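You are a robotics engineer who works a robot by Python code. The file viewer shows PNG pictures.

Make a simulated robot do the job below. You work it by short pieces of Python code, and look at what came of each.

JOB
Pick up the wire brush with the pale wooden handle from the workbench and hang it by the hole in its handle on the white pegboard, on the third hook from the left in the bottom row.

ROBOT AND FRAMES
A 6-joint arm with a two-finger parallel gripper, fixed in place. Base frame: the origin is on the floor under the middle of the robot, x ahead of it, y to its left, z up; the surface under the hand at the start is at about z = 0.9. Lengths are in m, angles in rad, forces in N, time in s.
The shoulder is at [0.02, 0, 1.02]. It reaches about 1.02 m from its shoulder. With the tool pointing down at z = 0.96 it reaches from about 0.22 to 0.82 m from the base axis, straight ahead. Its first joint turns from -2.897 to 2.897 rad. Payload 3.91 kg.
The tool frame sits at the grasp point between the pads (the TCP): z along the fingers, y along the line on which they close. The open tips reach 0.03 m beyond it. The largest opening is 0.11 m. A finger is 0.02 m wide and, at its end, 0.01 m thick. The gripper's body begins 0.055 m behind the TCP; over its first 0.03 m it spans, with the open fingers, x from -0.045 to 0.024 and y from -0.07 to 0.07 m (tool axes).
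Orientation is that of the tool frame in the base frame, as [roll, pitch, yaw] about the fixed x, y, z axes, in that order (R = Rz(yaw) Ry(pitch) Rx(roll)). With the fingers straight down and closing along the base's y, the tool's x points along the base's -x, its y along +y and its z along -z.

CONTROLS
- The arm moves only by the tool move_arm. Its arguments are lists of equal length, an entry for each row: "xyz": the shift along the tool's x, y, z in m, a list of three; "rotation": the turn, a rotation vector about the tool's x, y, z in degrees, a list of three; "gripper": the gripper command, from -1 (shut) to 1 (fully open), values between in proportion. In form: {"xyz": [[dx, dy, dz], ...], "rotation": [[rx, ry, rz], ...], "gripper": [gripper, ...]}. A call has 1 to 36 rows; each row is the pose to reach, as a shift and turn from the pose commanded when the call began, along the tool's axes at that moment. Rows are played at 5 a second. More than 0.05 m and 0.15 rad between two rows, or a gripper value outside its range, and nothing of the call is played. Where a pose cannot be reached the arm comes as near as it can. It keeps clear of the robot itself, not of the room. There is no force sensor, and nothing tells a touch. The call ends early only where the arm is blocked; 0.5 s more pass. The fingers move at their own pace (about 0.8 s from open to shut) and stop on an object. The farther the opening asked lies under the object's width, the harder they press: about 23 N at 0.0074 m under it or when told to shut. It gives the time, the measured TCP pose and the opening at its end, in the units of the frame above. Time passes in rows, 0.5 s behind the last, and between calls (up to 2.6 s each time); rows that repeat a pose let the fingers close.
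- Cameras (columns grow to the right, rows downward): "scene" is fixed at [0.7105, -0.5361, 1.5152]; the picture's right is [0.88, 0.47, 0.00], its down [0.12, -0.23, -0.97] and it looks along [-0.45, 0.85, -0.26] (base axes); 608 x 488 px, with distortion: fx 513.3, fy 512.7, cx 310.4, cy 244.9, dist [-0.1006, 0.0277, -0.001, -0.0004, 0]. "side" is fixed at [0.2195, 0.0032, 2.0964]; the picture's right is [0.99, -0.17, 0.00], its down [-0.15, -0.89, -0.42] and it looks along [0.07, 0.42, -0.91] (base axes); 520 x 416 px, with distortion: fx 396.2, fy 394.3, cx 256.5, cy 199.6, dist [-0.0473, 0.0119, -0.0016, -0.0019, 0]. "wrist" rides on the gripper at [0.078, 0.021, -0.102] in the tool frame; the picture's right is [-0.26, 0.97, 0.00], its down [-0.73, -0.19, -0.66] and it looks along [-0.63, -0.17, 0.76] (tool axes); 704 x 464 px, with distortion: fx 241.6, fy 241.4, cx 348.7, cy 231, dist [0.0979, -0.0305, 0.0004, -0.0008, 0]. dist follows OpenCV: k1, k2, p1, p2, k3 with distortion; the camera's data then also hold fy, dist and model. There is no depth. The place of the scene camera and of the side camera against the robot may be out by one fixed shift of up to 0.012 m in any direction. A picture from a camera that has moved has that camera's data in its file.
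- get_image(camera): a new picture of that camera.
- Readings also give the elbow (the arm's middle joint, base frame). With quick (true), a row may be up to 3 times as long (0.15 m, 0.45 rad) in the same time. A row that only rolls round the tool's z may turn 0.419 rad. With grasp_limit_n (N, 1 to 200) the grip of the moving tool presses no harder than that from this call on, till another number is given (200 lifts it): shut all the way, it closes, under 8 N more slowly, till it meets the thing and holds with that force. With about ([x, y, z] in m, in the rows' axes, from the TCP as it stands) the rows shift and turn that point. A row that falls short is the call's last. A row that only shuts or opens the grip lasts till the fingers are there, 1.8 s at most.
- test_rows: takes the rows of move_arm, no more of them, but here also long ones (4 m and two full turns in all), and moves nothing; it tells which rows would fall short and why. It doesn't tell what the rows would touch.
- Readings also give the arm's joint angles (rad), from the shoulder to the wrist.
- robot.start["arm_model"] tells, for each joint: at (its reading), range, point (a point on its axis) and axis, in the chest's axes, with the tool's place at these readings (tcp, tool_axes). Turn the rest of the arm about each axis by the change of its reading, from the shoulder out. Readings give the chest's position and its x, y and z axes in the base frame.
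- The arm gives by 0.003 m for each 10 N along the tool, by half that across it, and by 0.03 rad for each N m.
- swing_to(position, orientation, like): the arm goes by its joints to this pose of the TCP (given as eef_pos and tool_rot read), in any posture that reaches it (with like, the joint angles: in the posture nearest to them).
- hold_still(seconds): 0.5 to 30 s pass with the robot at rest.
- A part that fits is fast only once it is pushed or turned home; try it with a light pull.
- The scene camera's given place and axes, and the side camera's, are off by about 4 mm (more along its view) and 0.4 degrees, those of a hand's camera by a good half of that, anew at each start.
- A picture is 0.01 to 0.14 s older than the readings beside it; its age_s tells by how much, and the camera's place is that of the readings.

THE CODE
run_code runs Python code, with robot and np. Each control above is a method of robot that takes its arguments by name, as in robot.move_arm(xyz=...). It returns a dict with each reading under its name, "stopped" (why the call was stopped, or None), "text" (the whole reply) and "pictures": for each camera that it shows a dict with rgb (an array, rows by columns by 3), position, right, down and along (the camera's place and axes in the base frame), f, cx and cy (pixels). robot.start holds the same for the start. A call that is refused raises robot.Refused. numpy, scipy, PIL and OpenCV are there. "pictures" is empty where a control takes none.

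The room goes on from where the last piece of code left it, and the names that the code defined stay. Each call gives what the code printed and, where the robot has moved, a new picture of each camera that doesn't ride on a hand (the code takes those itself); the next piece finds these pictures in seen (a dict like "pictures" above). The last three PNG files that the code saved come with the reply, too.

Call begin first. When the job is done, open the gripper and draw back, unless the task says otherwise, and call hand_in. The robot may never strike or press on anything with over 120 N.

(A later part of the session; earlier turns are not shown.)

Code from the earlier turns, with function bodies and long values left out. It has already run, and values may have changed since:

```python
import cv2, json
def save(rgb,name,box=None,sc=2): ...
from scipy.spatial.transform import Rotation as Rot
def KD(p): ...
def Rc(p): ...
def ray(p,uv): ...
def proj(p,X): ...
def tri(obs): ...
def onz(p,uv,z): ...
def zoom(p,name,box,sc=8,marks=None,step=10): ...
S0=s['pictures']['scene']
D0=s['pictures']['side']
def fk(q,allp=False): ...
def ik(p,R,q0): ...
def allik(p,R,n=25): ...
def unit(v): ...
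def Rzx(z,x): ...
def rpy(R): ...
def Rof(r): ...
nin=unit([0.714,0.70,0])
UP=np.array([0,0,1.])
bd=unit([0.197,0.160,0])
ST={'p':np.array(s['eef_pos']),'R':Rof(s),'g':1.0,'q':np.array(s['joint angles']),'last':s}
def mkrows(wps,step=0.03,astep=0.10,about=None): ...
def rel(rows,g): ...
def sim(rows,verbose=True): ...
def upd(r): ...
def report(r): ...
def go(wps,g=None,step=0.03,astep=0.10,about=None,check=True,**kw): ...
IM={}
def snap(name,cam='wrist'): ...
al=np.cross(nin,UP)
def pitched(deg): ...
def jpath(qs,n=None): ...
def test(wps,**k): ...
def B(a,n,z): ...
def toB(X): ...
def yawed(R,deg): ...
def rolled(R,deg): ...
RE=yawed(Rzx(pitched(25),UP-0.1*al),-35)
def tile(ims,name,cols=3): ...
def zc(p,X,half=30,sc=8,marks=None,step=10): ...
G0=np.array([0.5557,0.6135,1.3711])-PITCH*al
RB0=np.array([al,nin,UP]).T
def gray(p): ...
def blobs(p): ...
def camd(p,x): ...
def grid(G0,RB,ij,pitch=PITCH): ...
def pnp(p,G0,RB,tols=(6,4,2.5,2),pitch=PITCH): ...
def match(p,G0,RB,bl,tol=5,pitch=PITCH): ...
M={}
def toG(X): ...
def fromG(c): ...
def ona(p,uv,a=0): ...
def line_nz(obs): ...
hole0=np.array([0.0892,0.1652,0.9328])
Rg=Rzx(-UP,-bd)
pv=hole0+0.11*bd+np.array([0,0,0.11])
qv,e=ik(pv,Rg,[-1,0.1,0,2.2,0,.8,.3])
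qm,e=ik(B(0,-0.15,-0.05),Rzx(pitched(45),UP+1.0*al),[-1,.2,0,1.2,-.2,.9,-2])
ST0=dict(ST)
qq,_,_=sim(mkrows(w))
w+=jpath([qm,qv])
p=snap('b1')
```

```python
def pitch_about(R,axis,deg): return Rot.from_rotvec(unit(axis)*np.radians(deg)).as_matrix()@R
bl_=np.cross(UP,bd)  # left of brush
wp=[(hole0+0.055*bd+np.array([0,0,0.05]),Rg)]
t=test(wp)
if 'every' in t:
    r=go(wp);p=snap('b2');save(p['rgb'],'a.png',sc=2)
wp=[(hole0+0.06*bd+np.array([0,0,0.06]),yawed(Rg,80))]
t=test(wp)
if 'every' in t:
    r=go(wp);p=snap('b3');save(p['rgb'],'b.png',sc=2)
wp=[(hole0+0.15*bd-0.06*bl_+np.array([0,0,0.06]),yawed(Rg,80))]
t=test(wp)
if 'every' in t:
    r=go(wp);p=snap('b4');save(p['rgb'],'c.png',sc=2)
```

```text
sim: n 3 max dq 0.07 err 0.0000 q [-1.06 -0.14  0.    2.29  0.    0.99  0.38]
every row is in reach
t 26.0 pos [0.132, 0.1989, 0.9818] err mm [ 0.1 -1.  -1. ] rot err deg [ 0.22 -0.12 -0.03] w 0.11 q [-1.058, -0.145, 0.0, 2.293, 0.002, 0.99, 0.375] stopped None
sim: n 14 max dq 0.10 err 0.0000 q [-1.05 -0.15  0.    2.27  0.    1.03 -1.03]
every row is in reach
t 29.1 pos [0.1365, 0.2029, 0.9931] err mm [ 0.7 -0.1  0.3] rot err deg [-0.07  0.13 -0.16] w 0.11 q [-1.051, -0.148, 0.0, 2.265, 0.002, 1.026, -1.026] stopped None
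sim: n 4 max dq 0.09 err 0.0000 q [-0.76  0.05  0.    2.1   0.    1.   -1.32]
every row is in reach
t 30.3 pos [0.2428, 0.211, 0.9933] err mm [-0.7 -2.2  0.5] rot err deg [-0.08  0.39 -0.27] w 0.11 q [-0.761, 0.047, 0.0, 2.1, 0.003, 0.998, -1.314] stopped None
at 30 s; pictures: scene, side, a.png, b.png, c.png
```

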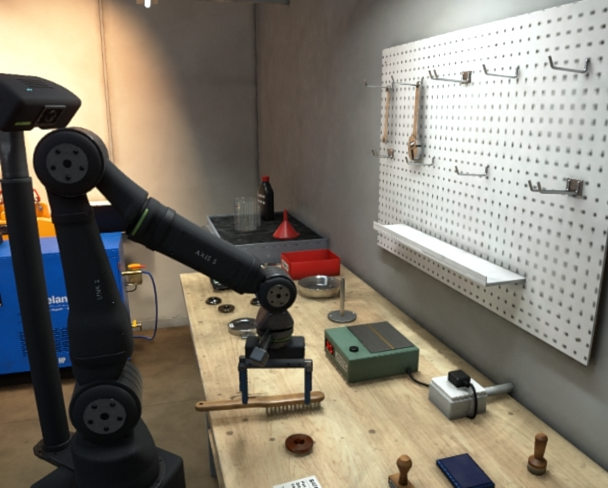

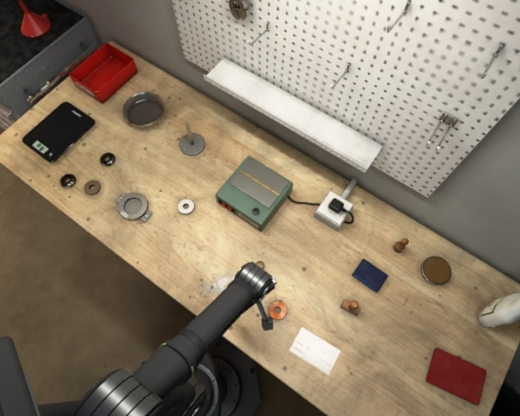

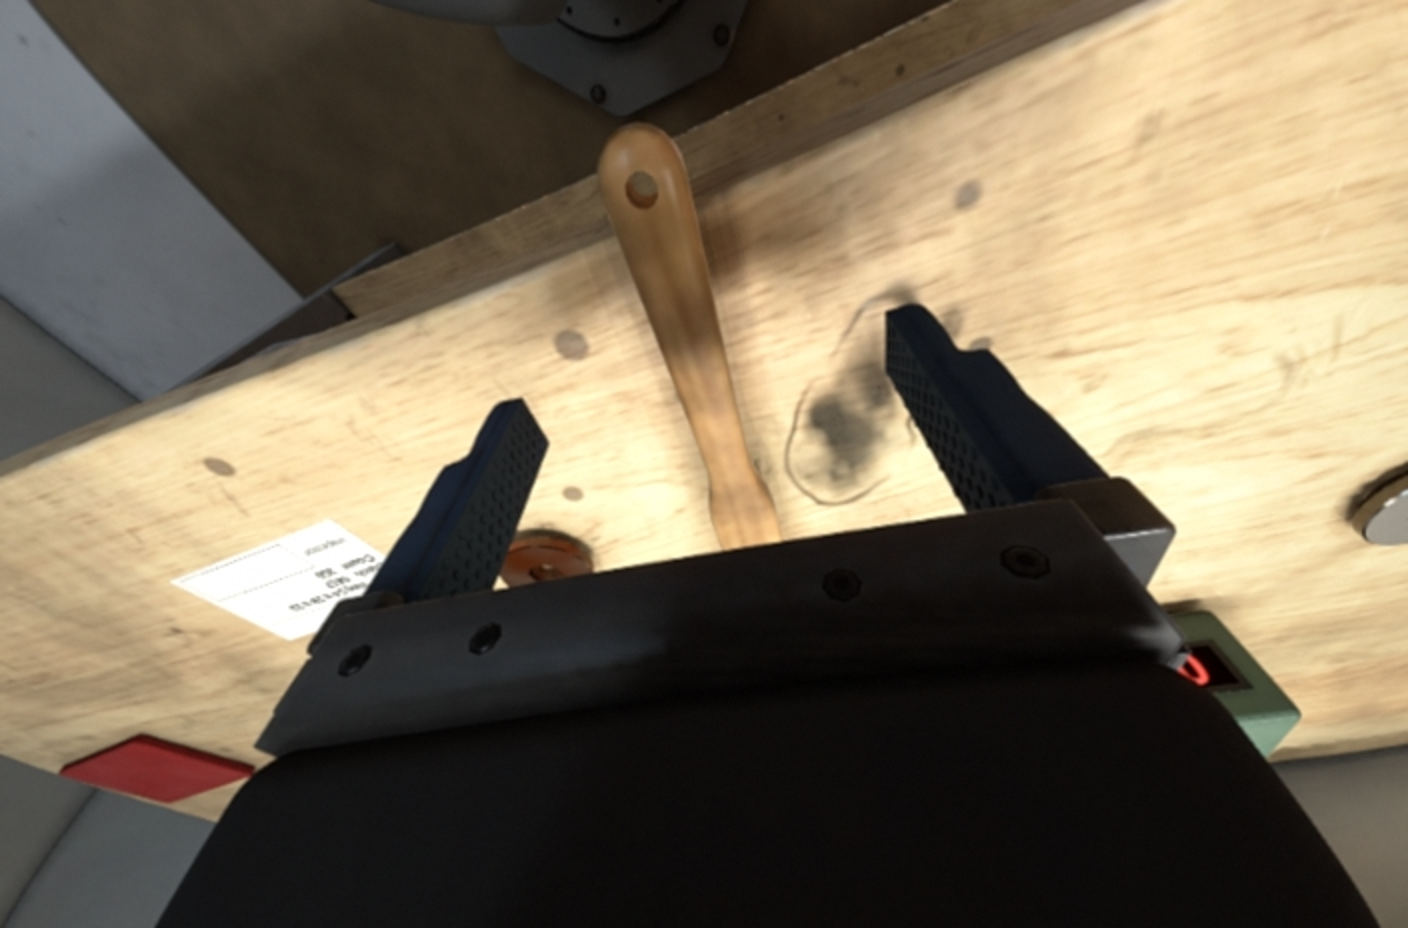

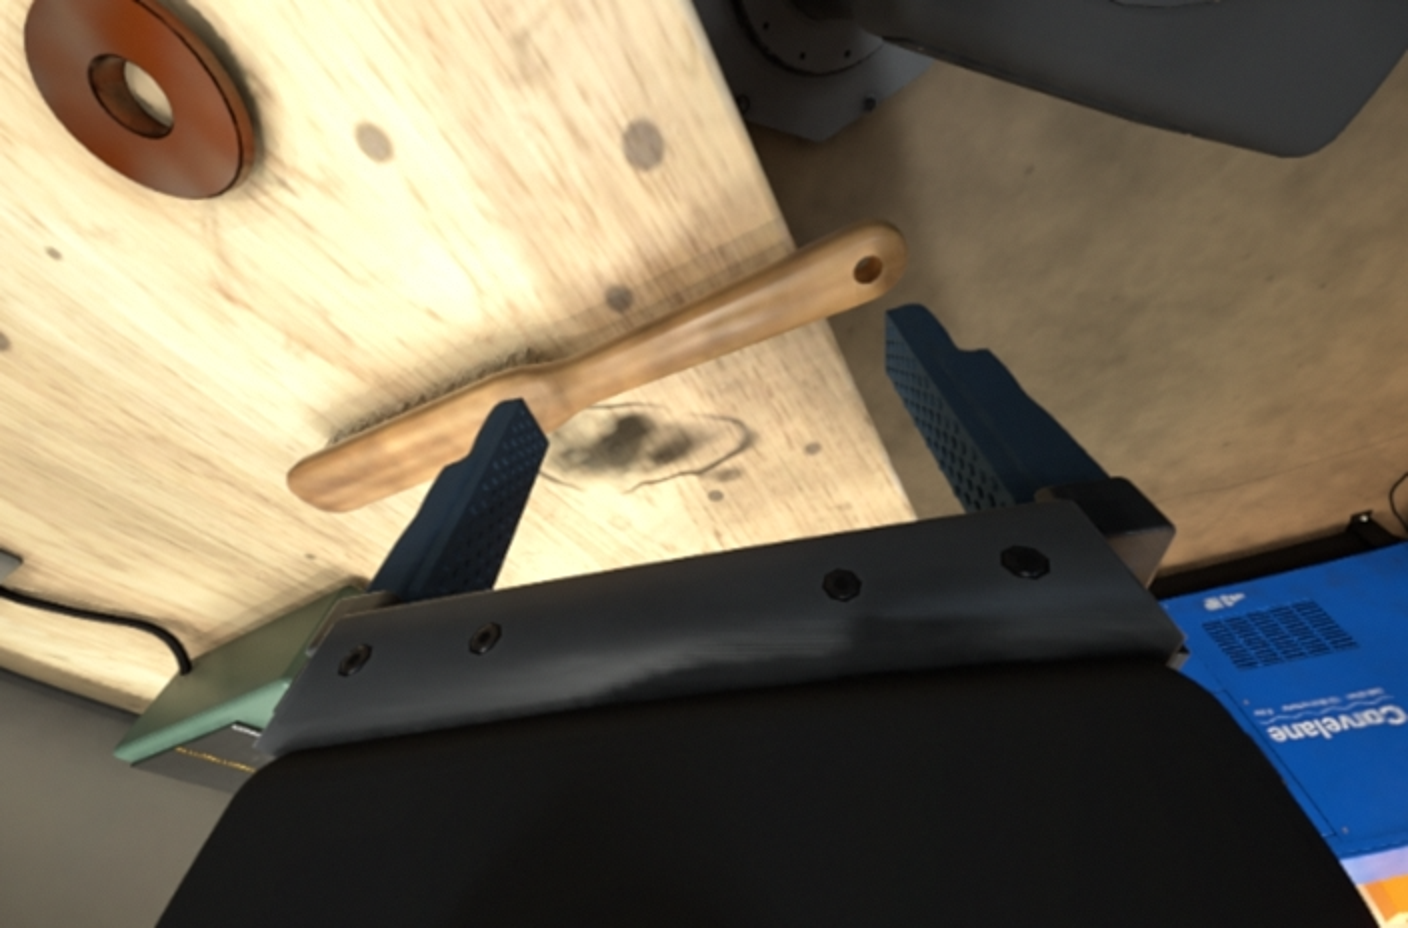

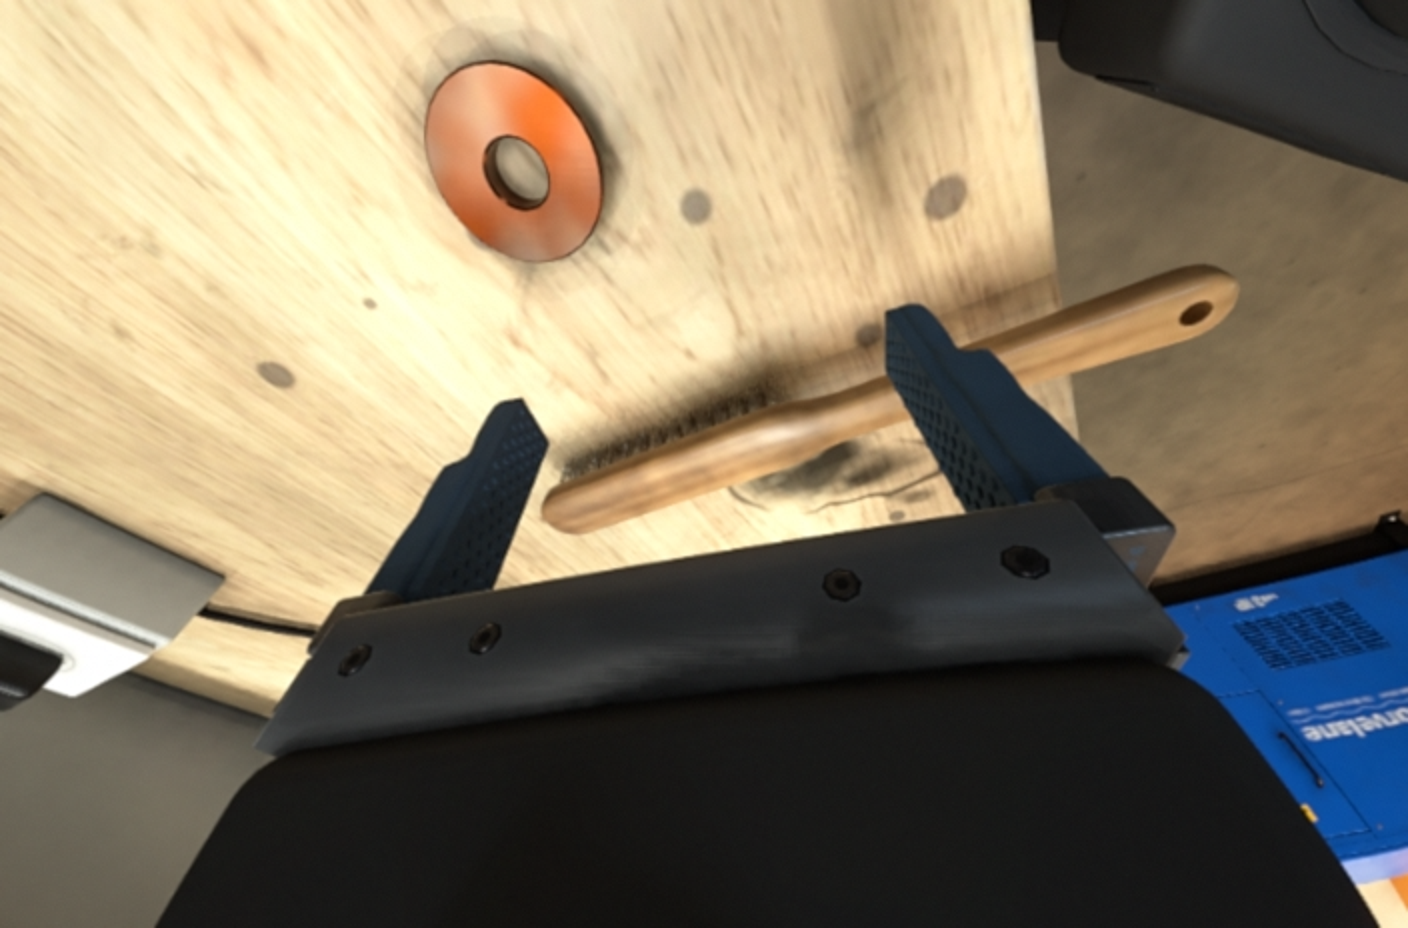

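```python
tile([zc(IM['b2'],(321,90),32,10),zc(IM['b3'],(432,132),32,10),zc(IM['b4'],(596,155),32,10)],'a.png')
zoom(IM['b4'],'b.png',(260,170,440,280),8);
```

```text
at 30 s; pictures: a.png, b.png
```

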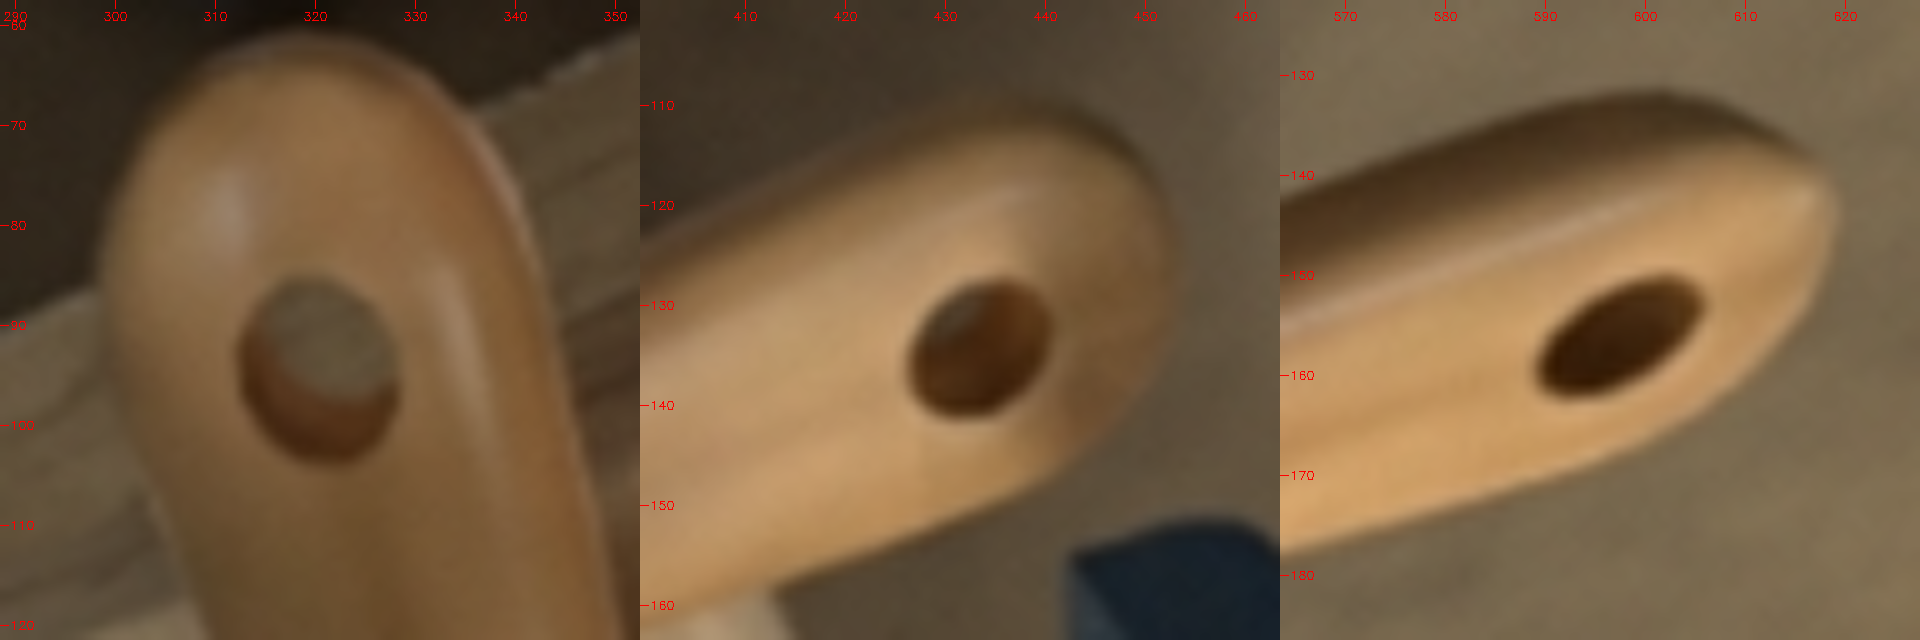

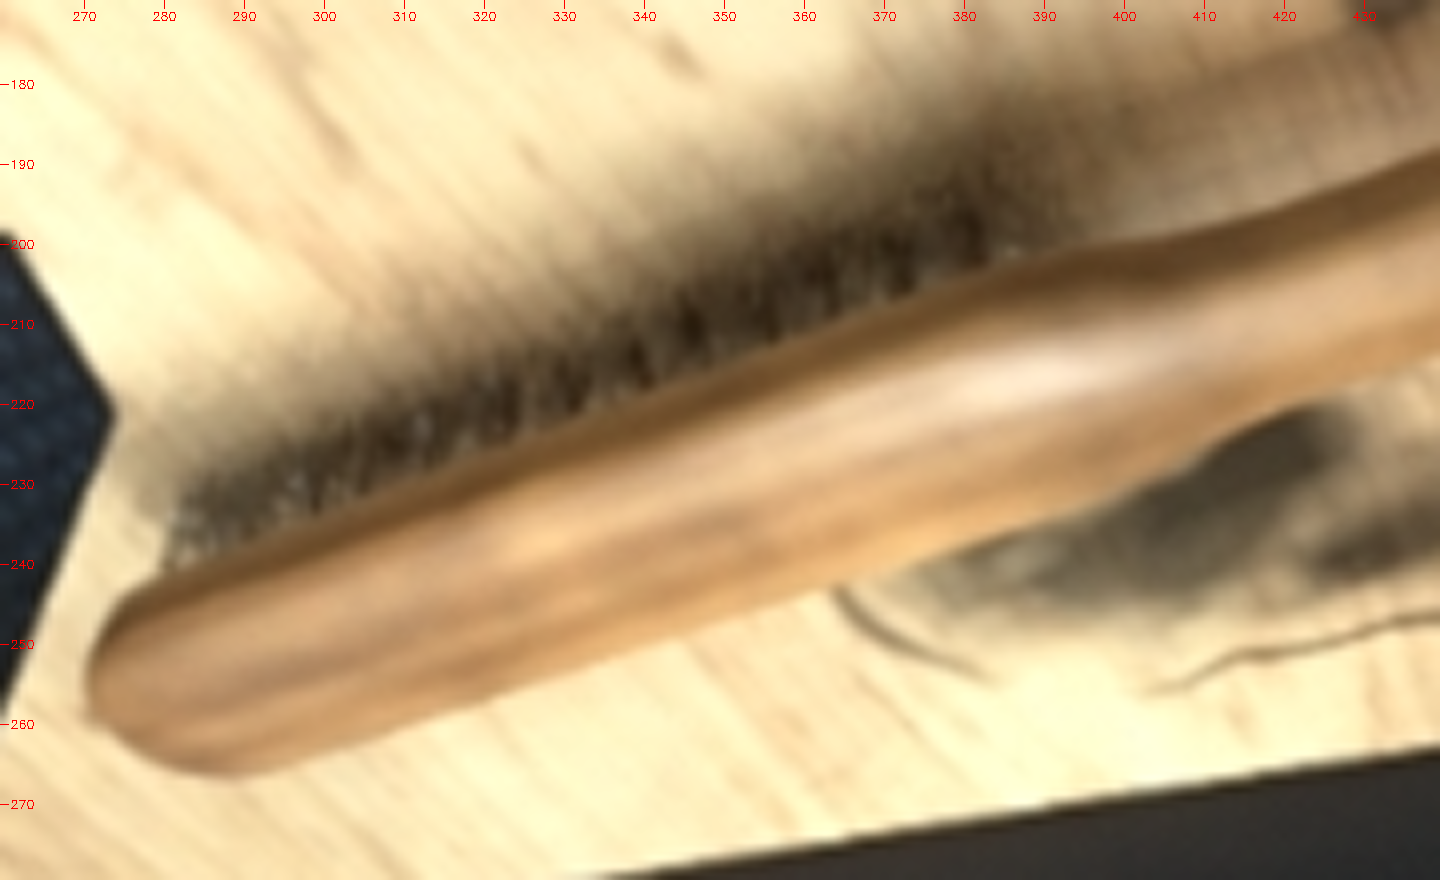

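```python
hob={'b2':(320.4,94.4),'b3':(433.5,134.4),'b4':(597.5,156.3)}
Xh,e=tri([(IM[k],v) for k,v in hob.items()]);print(Xh,e)
def circ(c,r,R=np.eye(3),n=24):
    t=np.linspace(0,2*np.pi,n,endpoint=False);return c+r*(np.outer(np.cos(t),R[:,0])+np.outer(np.sin(t),R[:,1]))
ims=[]
for k,v in hob.items():
    c=onz(IM[k],v,Xh[2])
    ims.append(zc(IM[k],v,20,16,marks=np.r_[proj(IM[k],circ(c,0.0045)),proj(IM[k],circ(c-[0,0,0.012],0.0045,n=12))]))
tile(ims,'a.png')
# rectified top views
def ortho(p,o,ex,ey,xr,yr,res=0.00025):
    xs=np.arange(xr[0],xr[1],res);ys=np.arange(yr[1],yr[0],-res)
    XX,YY=np.meshgrid(xs,ys);P=o+XX[...,None]*ex+YY[...,None]*ey
    K,D=KD(p);Xc=(P.reshape(-1,3)-p['position'])@Rc(p)
    x=Xc[:,0]/Xc[:,2];y=Xc[:,1]/Xc[:,2];r2=x*x+y*y;f=1+D[0]*r2+D[1]*r2*r2
    u=(x*f+2*D[2]*x*y+D[3]*(r2+2*x*x))*K[0,0]+K[0,2];v=(y*f+D[2]*(r2+2*y*y)+2*D[3]*x*y)*K[1,1]+K[1,2]
    u[(r2>3)|(Xc[:,2]<0)]=-10
    im=cv2.remap(np.asarray(p['rgb']).astype(np.uint8),u.reshape(XX.shape).astype(np.float32),v.reshape(XX.shape).astype(np.float32),cv2.INTER_CUBIC)
    for x in np.arange(np.ceil(xr[0]*100),xr[1]*100):
        X=int((x/100-xr[0])/res);cv2.line(im,(X,0),(X,8),(255,0,0),1);cv2.putText(im,str(int(x)),(X-5,20),0,0.4,(255,0,0),1)
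    for y in np.arange(np.ceil(yr[0]*100),yr[1]*100):
        Y=int((yr[1]-y/100)/res);cv2.line(im,(0,Y),(im.shape[1] if y==0 else 8,Y),(255,0,0),1);cv2.putText(im,str(int(y)),(10,Y+4),0,0.4,(255,0,0),1)
    return im
tile([ortho(IM[k],Xh-[0,0,0.006],bd,bl_,(-0.03,0.28),(-0.03,0.03),0.0002) for k in('b1','b2','b3','b4')],'b.png',1)
tile([ortho(q,Xh-0.012*bl_,bd,UP,(-0.03,0.28),(-0.045,0.03),0.0002) for q in(IM['b4'],S0)],'c.png',1)
```

```text
[0.0917 0.1668 0.9421] [array([-1.8, -1.1]), array([-0.2,  1.9]), array([-1. , -0.3])]
at 30 s; pictures: a.png, b.png, c.png
```

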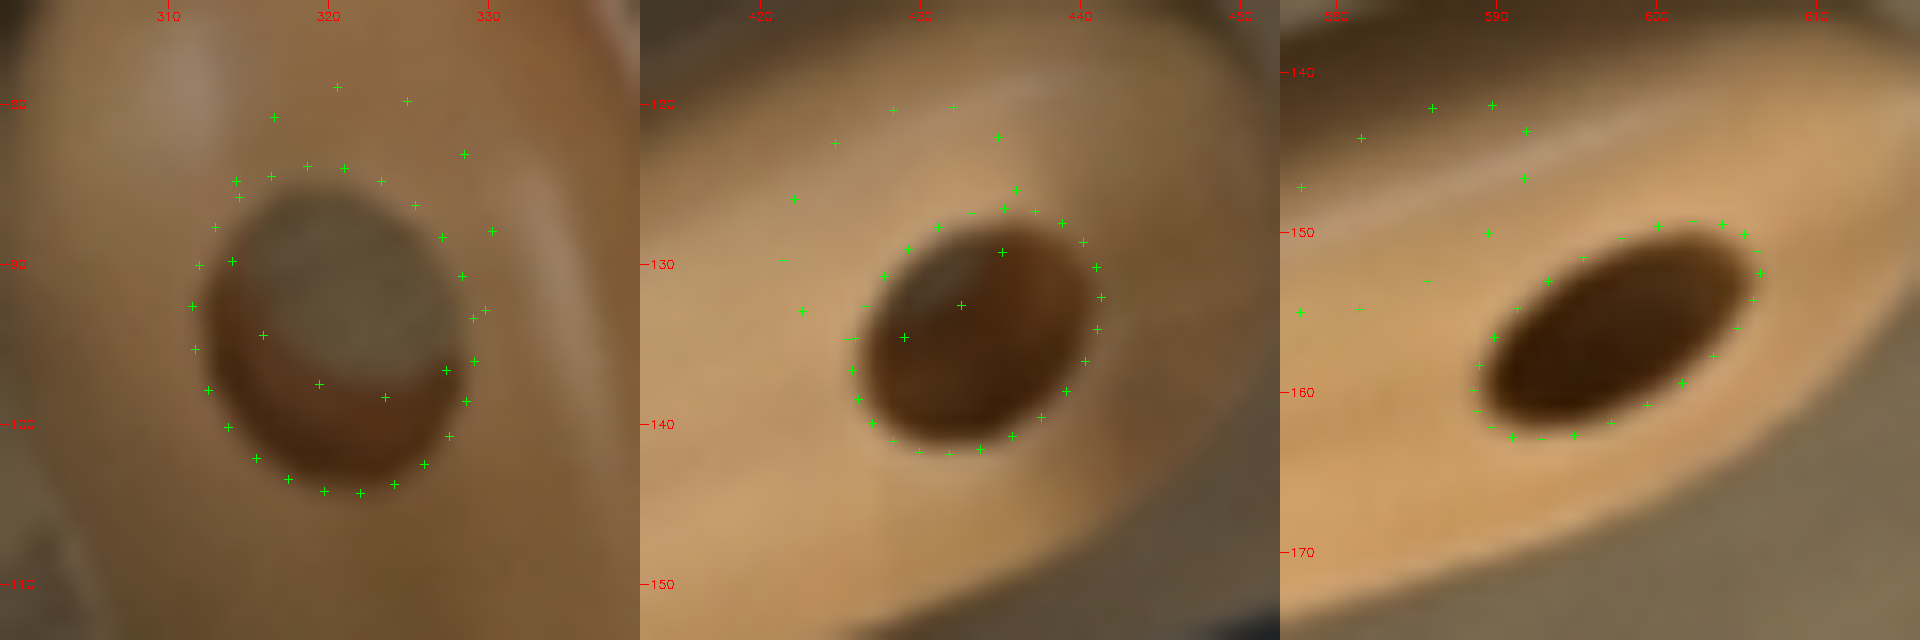

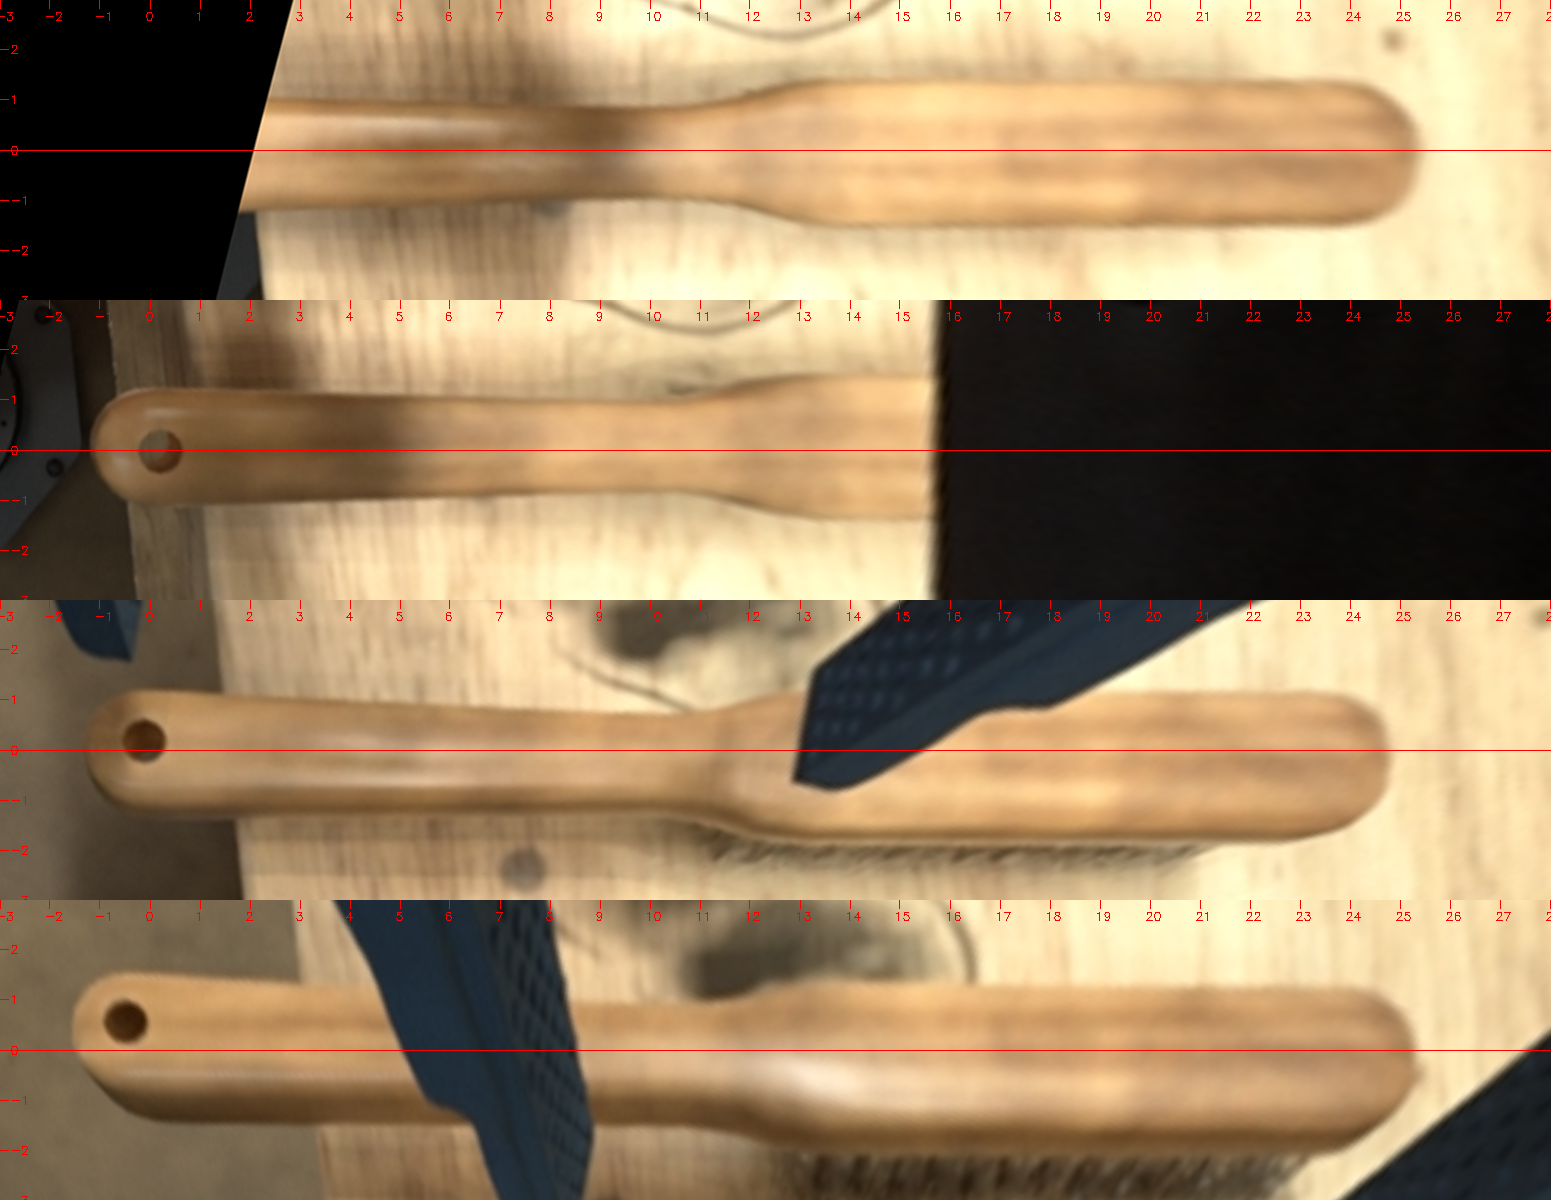

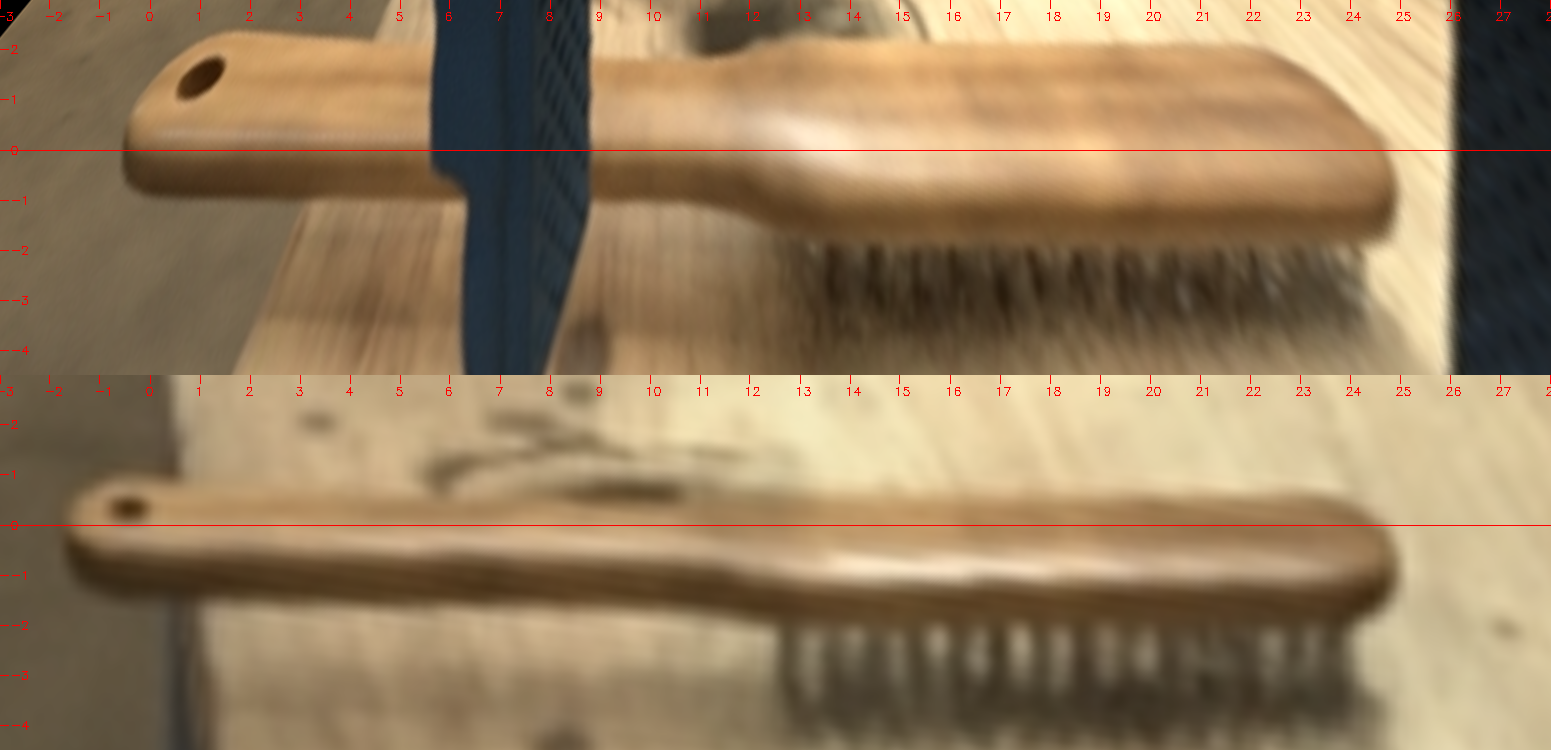

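```python
# nominal camera in tool frame
tc=np.mean([p['tR'].T@(p['position']-p['tp']) for p in IM.values()],0)
Rtc=Rot.from_matrix([p['tR'].T@Rc(p) for p in IM.values()]).mean().as_matrix();print(tc,Rtc.T)
def camT(t=tc,R=Rtc):
    q=dict(IM['b1']);q['position']=t;q['right'],q['down'],q['along']=R.T;return q
F=np.array([[.01,-.055,.03],[-.01,-.055,.03],[.01,.055,.03],[-.01,.055,.03]])
print(proj(camT(),F))
tile([zc(IM['b1'],(262,212),25,12,proj(camT(),F)),zc(IM['b1'],(450,172),25,12,proj(camT(),F))],'a.png',2)
for ob in ([('b1',(271.3,78.5)),('b2',(285.3,172.3)),('b3',(321.5,72)),('b4',(472.3,98.5))],[('b1',(276,172.7)),('b2',(286,246.5)),('b3',(186.5,70.5)),('b4',(347.7,103))]):
    print('knot',tri([(IM[k],v) for k,v in ob]))
for k,v in (('b3',(372,65)),('b3',(440,230)),('b4',(520,80)),('b1',(200,59))):
    print('edge',toG(onz(IM[k],v,0.902)))
print('base',toG([0.02,0,0.9]))
for nm,v in (('ring',(277.5,310)),('card',(340,351)),('card',(329,373)),('stamp',(352,307)),('blue',(370,276)),('red',(427,378)),('red',(436,349)),('edge',(285,380)),('rightend',(490,410))):
    X=onz(D0,v,0.902);print(nm,X,toG(X))
```

```text
[ 0.0767  0.0207 -0.1016] [[-0.2575  0.9663  0.0001]
 [-0.7301 -0.1945 -0.655 ]
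 [-0.6329 -0.1688  0.7556]]
[[259.8159 194.931 ]
 [274.4991 219.1237]
 [439.9702 150.9499]
 [440.2745 182.2508]]
knot (array([0.166 , 0.1591, 0.9012]), [array([-0.3, -1.7]), array([-1.2, -0.3]), array([-1.1,  1.9]), array([-0.8,  0.2])])
knot (array([0.2505, 0.1814, 0.9003]), [array([ 0.1, -1.2]), array([-0.7, -0.1]), array([-1.3,  1.6]), array([-0.4, -0.1])])
edge [ 0.0641 -0.6279 -0.4691]
edge [-0.097  -0.6255 -0.4691]
edge [ 0.0719 -0.6253 -0.4691]
edge [ 0.1231 -0.6246 -0.4691]
base [ 0.0885 -0.812  -0.4711]
ring [0.3129 0.1847 0.902 ] [ 0.1617 -0.4736 -0.4691]
card [0.4672 0.0408 0.902 ] [ 0.3724 -0.4641 -0.4691]
card [ 0.4226 -0.0108  0.902 ] [ 0.3781 -0.5321 -0.4691]
stamp [0.533  0.1556 0.902 ] [ 0.3365 -0.3367 -0.4691]
blue [0.6123 0.2374 0.902 ] [ 0.3336 -0.2229 -0.4691]
red [ 0.6905 -0.0726  0.902 ] [ 0.6097 -0.384  -0.4691]
red [ 0.7418 -0.0032  0.902 ] [ 0.596  -0.2988 -0.4691]
edge [ 0.2981 -0.0076  0.902 ] [ 0.2886 -0.6188 -0.4691]
rightend [ 0.8359 -0.1828  0.902 ] [ 0.7902 -0.3573 -0.4691]
at 30 s; pictures: a.png
```

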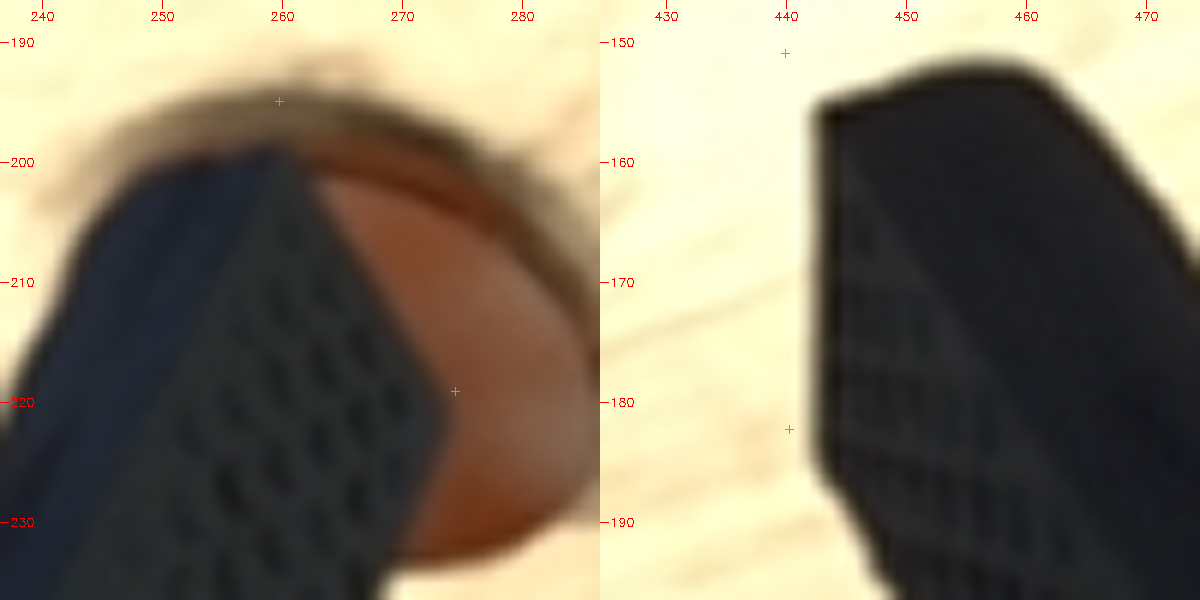

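```python
def W(a,n,z): 
    X=fromG([a,n,0]);X[2]=z;return X
EDGE=-0.6255
for a in (0.46,0.5):
    print('a',a)
    print(' top',[np.round(q,2).tolist() for q in allik(W(a,EDGE-0.025,0.95),Rzx(-UP,-nin),8)])
    print(' top',[np.round(q,2).tolist() for q in allik(W(a,EDGE+0.03,0.95),Rzx(-UP,-nin),8)])
    for xx in (al,UP,-al,-UP):
        for n in (EDGE-0.055,EDGE-0.14):
            print(' hor',xx,n,[np.round(q,2).tolist() for q in allik(W(a,n,0.92),Rzx(nin,xx),12)])
for lean in (65,55,45,30,20,10):
  for yaw in (0,15):
    R=Rzx(pitched(lean),UP);R=rolled(R,yaw)
    p=fromG([0,-0.08,0.02])-0.06*R[:,0]
    print(lean,yaw,[np.round(q,2).tolist() for q in allik(p,R,12)])
```

```text
a 0.46
 top [[0.38, 0.33, 0.0, 1.9, 0.0, 0.9, -1.16]]
 top [[0.27, 0.38, 0.0, 1.84, 0.0, 0.92, -1.04]]
 hor [ 0.7001 -0.7141  0.    ] -0.6805 [[0.99, 0.87, 0.0, 2.0, -1.76, -1.62, -1.31], [0.99, 0.87, 0.0, 2.0, 1.38, 1.62, 1.83]]
 hor [ 0.7001 -0.7141  0.    ] -0.7655 [[1.2, 0.88, 0.0, 1.94, -1.96, -1.69, -1.27], [1.2, 0.88, 0.0, 1.94, 1.19, 1.7, 1.87]]
 hor [0. 0. 1.] -0.6805 [[0.99, 0.87, 0.0, 2.0, -1.76, -1.62, -2.88], [0.99, 0.87, 0.0, 2.0, 1.38, 1.62, 0.26]]
 hor [0. 0. 1.] -0.7655 [[1.2, 0.88, 0.0, 1.94, -1.96, -1.69, -2.84], [1.2, 0.88, 0.0, 1.94, 1.19, 1.7, 0.3]]
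 hor [-0.7001  0.7141 -0.    ] -0.6805 [[0.99, 0.87, 0.0, 2.0, 1.38, 1.62, -1.31], [0.99, 0.87, 0.0, 2.0, -1.76, -1.62, 1.83]]
 hor [-0.7001  0.7141 -0.    ] -0.7655 [[1.2, 0.88, 0.0, 1.94, 1.19, 1.7, -1.27], [1.2, 0.88, 0.0, 1.94, -1.96, -1.69, 1.87]]
 hor [-0. -0. -1.] -0.6805 [[0.99, 0.87, 0.0, 2.0, 1.38, 1.62, -2.88], [0.99, 0.87, 0.0, 2.0, -1.76, -1.62, 0.26]]
 hor [-0. -0. -1.] -0.7655 [[1.2, 0.88, 0.0, 1.94, 1.19, 1.7, -2.84], [1.2, 0.88, 0.0, 1.94, -1.96, -1.69, 0.3]]
a 0.5
 top [[0.42, 0.41, 0.0, 1.8, 0.0, 0.93, -1.2]]
 top [[0.31, 0.45, 0.0, 1.74, 0.0, 0.95, -1.09]]
 hor [ 0.7001 -0.7141  0.    ] -0.6805 [[0.97, 0.89, 0.0, 1.9, -1.74, -1.63, -1.23], [0.97, 0.89, 0.0, 1.9, 1.41, 1.63, 1.92]]
 hor [ 0.7001 -0.7141  0.    ] -0.7655 [[1.16, 0.91, 0.0, 1.83, -1.91, -1.71, -1.2], [1.16, 0.91, 0.0, 1.83, 1.23, 1.71, 1.94]]
 hor [0. 0. 1.] -0.6805 [[0.97, 0.89, 0.0, 1.9, -1.74, -1.63, -2.8], [0.97, 0.89, 0.0, 1.9, 1.41, 1.63, 0.35]]
 hor [0. 0. 1.] -0.7655 [[1.16, 0.91, 0.0, 1.83, -1.91, -1.71, -2.77], [1.16, 0.91, 0.0, 1.83, 1.23, 1.71, 0.37]]
 hor [-0.7001  0.7141 -0.    ] -0.6805 [[0.97, 0.89, 0.0, 1.9, 1.41, 1.63, -1.23], [0.97, 0.89, 0.0, 1.9, -1.74, -1.63, 1.92]]
 hor [-0.7001  0.7141 -0.    ] -0.7655 [[1.16, 0.91, 0.0, 1.83, 1.23, 1.71, -1.2], [1.16, 0.91, 0.0, 1.83, -1.91, -1.71, 1.94]]
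 hor [-0. -0. -1.] -0.6805 [[0.97, 0.89, 0.0, 1.9, 1.41, 1.63, -2.8], [0.97, 0.89, 0.0, 1.9, -1.74, -1.63, 0.35]]
 hor [-0. -0. -1.] -0.7655 [[1.16, 0.91, 0.0, 1.83, 1.23, 1.71, -2.77], [1.16, 0.91, 0.0, 1.83, -1.91, -1.71, 0.37]]
65 0 []
65 15 [[-0.95, 0.71, 0.0, 0.28, -0.07, 1.72, -2.73]]
55 0 [[-0.93, 0.55, 0.0, 0.62, -0.09, 1.37, -3.0]]
55 15 [[-0.96, 0.56, 0.0, 0.59, -0.11, 1.39, -2.71]]
45 0 [[-0.94, 0.46, 0.0, 0.82, -0.13, 1.08, -2.97]]
45 15 [[-0.96, 0.47, 0.0, 0.8, -0.15, 1.09, -2.68]]
30 0 [[-0.94, 0.39, 0.0, 1.05, -0.23, 0.67, -2.87]]
30 15 [[-0.97, 0.4, 0.0, 1.03, -0.27, 0.69, -2.57]]
20 0 [[-0.94, 0.37, 0.0, 1.16, -0.4, 0.42, -2.71], [-0.94, 0.37, 0.0, 1.16, 2.74, -0.42, 0.43]]
20 15 [[-0.97, 0.38, 0.0, 1.15, -0.45, 0.44, -2.4], [-0.97, 0.38, 0.0, 1.15, 2.69, -0.44, 0.75]]
10 0 [[-0.94, 0.38, 0.0, 1.24, -0.95, 0.2, -2.17], [-0.94, 0.38, 0.0, 1.24, 2.19, -0.2, 0.97]]
10 15 [[-0.97, 0.39, 0.0, 1.23, -0.99, 0.23, -1.86], [-0.97, 0.39, 0.0, 1.23, 2.15, -0.23, 1.28]]
at 30 s; pictures: none, as the robot has not moved
```

```python
def gw(w): return w/0.11*2-1
Xh0=np.array([0.0917,0.1668,0.9405])
pg=Xh0+0.155*bd;pg[2]=0.948
wp=[(pg+[0,0,0.05],Rg)]
t=test(wp+[(pg,Rg)])
if 'every' in t:
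    r=go(wp,g=gw(0.06));p=snap('g0')
    r=go([(pg,Rg)],step=0.012);p=snap('g1');save(p['rgb'],'a.png',sc=2)
```

```text
sim: n 16 max dq 0.11 err 0.0000 q [-0.94  0.18  0.    2.11  0.    0.85  0.26]
every row is in reach
t 33.6 pos [0.2122, 0.2644, 0.9973] err mm [ 0.2 -0.1 -0.7] rot err deg [ 0.07 -0.32  0.03] w 0.0602 q [-0.944, 0.08, 0.0, 2.053, -0.003, 1.005, 0.264] stopped None
t 34.9 pos [0.2116, 0.2627, 0.9477] err mm [-0.4 -1.8 -0.3] rot err deg [-0.03 -0.1   0.2 ] w 0.0602 q [-0.944, 0.178, 0.0, 2.112, -0.003, 0.852, 0.264] stopped None
at 35 s; pictures: scene, side, a.png
```

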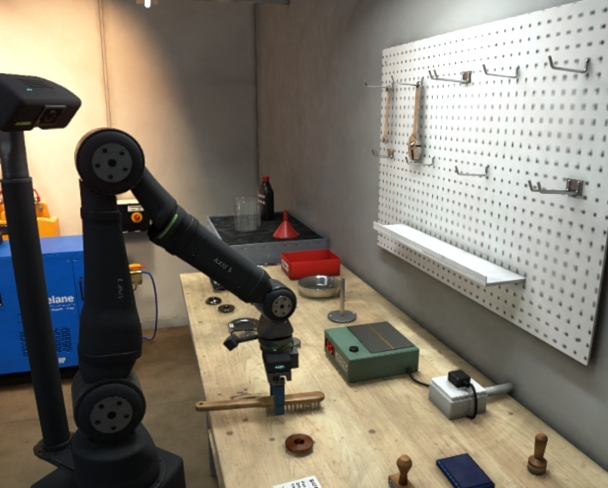

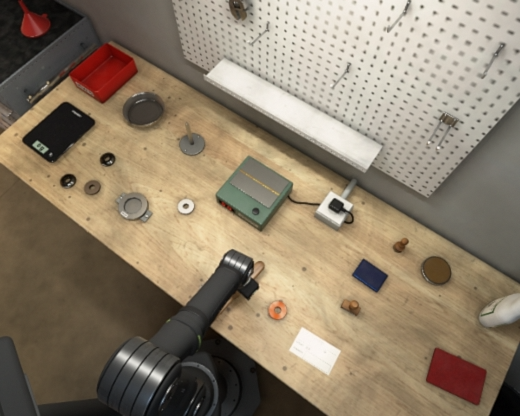

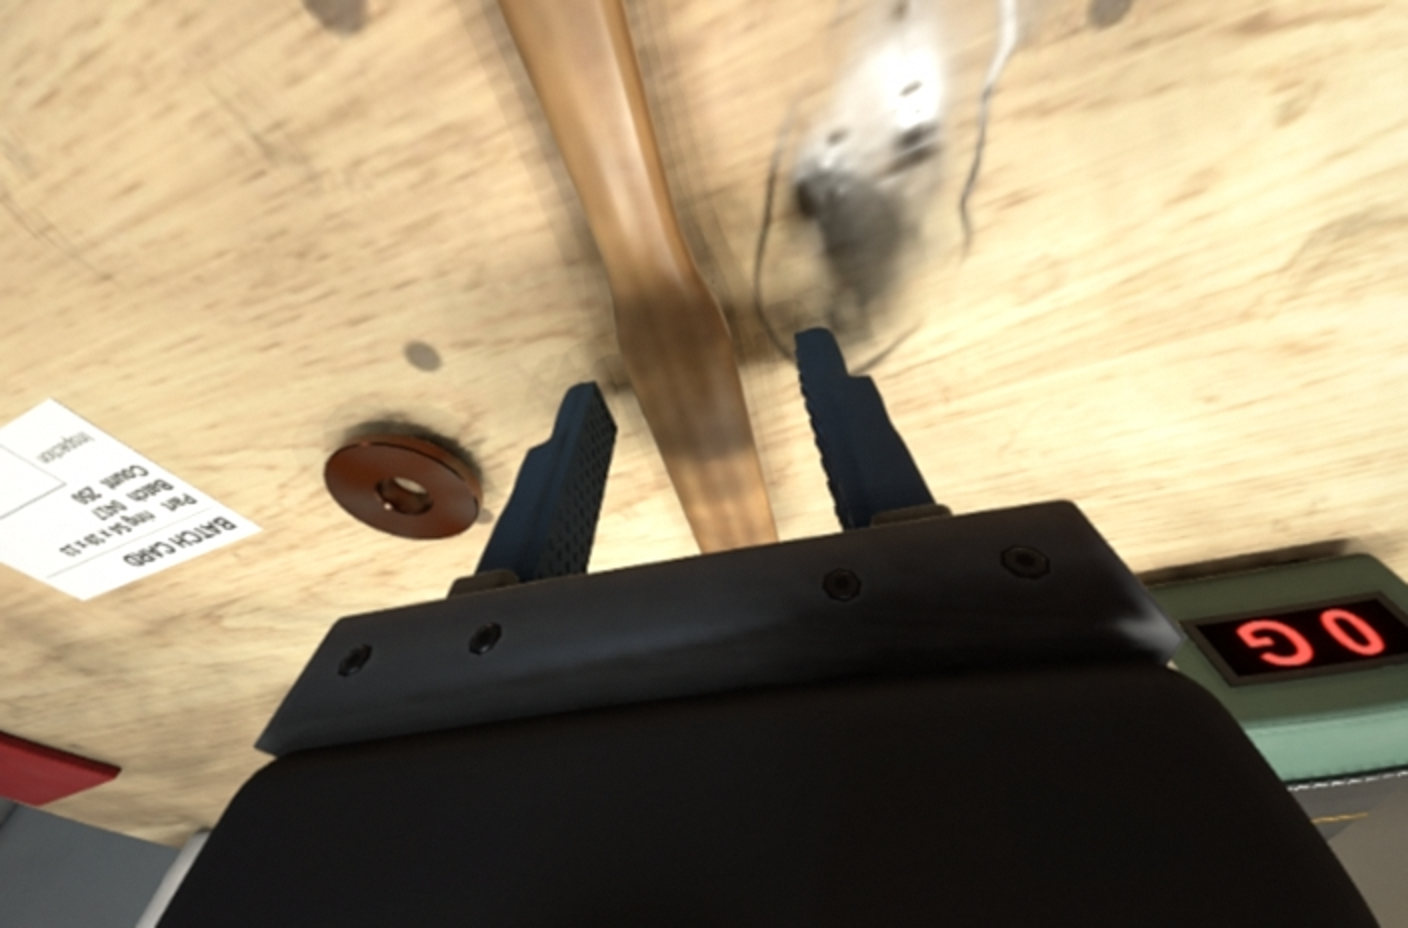

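```python
def grip(g,n=1,**kw):
    ST['g']=g
    r=robot.move_arm(xyz=[[0,0,0]]*n,rotation=[[0,0,0]]*n,gripper=[g]*n,**kw);upd(r);report(r);return r
r=grip(gw(0.036),2)
r=grip(-1,3)
r=go([(pg+[0,0,0.01],Rg)],step=0.005)
r=go([(pg+[0,0,0.11],Rg)],step=0.02)
p=snap('g2');save(p['rgb'],'a.png',sc=1.5)
```

```text
t 35.9 pos [0.2116, 0.2627, 0.9478] err mm [-0.4 -1.8 -0.2] rot err deg [-0.03 -0.1   0.2 ] w 0.0359 q [-0.944, 0.176, 0.0, 2.112, -0.003, 0.852, 0.264] stopped None
t 37.1 pos [0.2116, 0.2628, 0.9479] err mm [-0.4 -1.7 -0.1] rot err deg [-0.03 -0.1   0.2 ] w 0.0294 q [-0.944, 0.176, 0.0, 2.112, -0.002, 0.852, 0.262] stopped None
t 38.1 pos [0.2122, 0.2645, 0.9579] err mm [ 0.2 -0.  -0.1] rot err deg [-0.03 -0.1   0.2 ] w 0.0294 q [-0.944, 0.159, 0.0, 2.101, -0.003, 0.881, 0.262] stopped None
t 39.7 pos [0.2098, 0.2655, 1.058] err mm [-2.2  1.   0. ] rot err deg [ 0.04 -0.19  0.2 ] w 0.0294 q [-0.948, -0.012, 0.0, 1.963, -0.002, 1.187, 0.265] stopped None
at 40 s; pictures: scene, side, a.png
```

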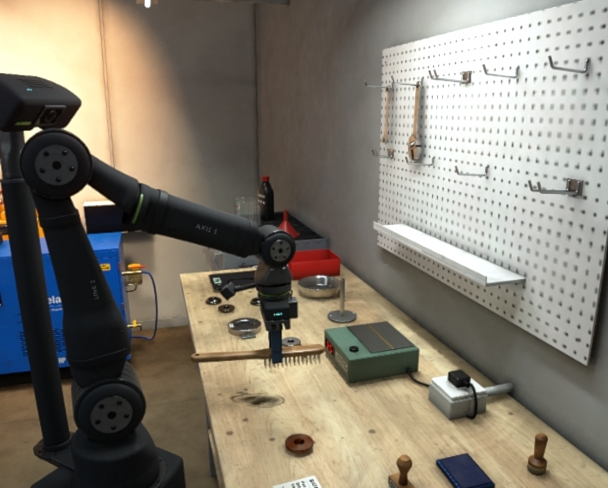

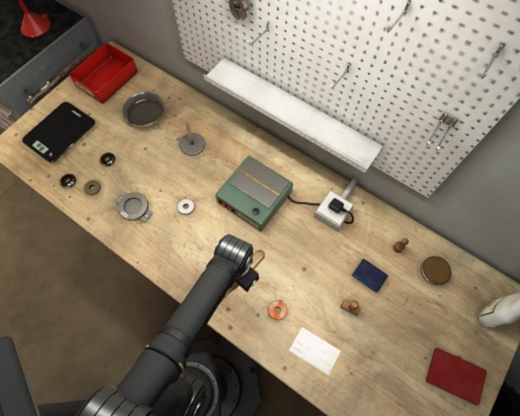

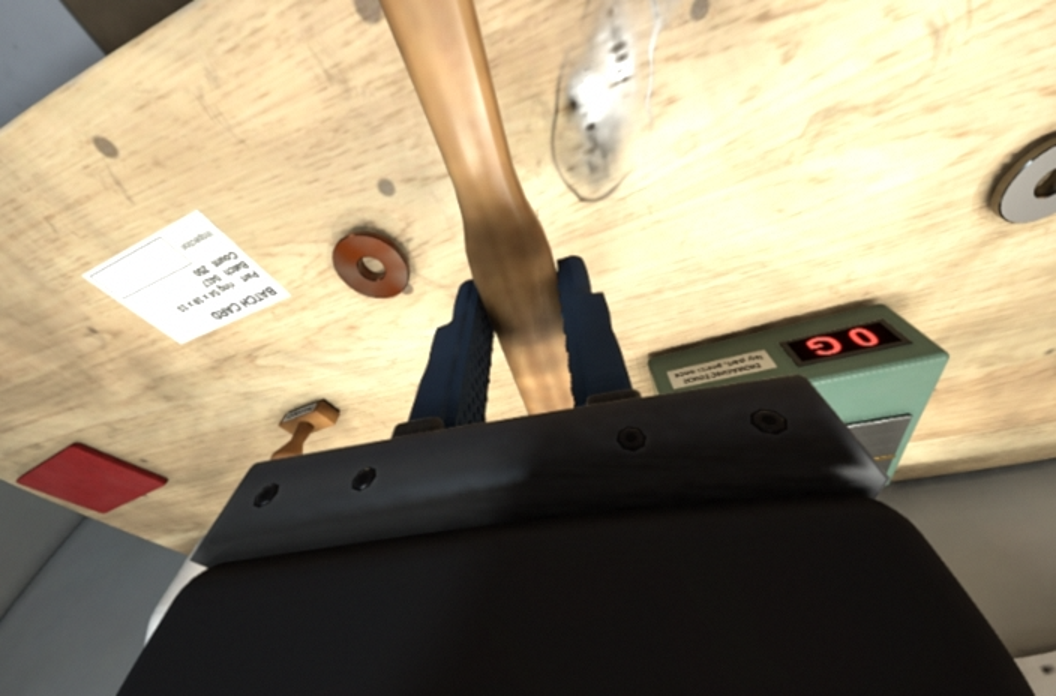

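```python
Rt=Rzx(-UP,-nin)
print(toG(ST['p']))
AF=0.49
wp=[(W(0.0,-0.42,1.06),Rg),(W(0.25,-0.43,1.06),Rt),(W(AF,-0.50,1.06),Rt),(W(AF,EDGE+0.07,1.0),Rt)]
t=test(wp)
if 'every' in t:
    r=go(wp);p=snap('g3');save(p['rgb'],'a.png',sc=2)
```

```text
[ 0.034  -0.4897 -0.3131]
sim: n 24 max dq 0.08 err 0.0000 q [ 0.23  0.4   0.    1.65 -0.    1.09 -1.  ]
every row is in reach
t 45.0 pos [0.4841, -0.107, 0.9997] err mm [-0.2  0.1 -0.3] rot err deg [ 0.1  -0.23 -0.11] w 0.0001 q [0.229, 0.4, 0.0, 1.658, 0.002, 1.082, -1.004] stopped None
at 45 s; pictures: scene, side, a.png
```

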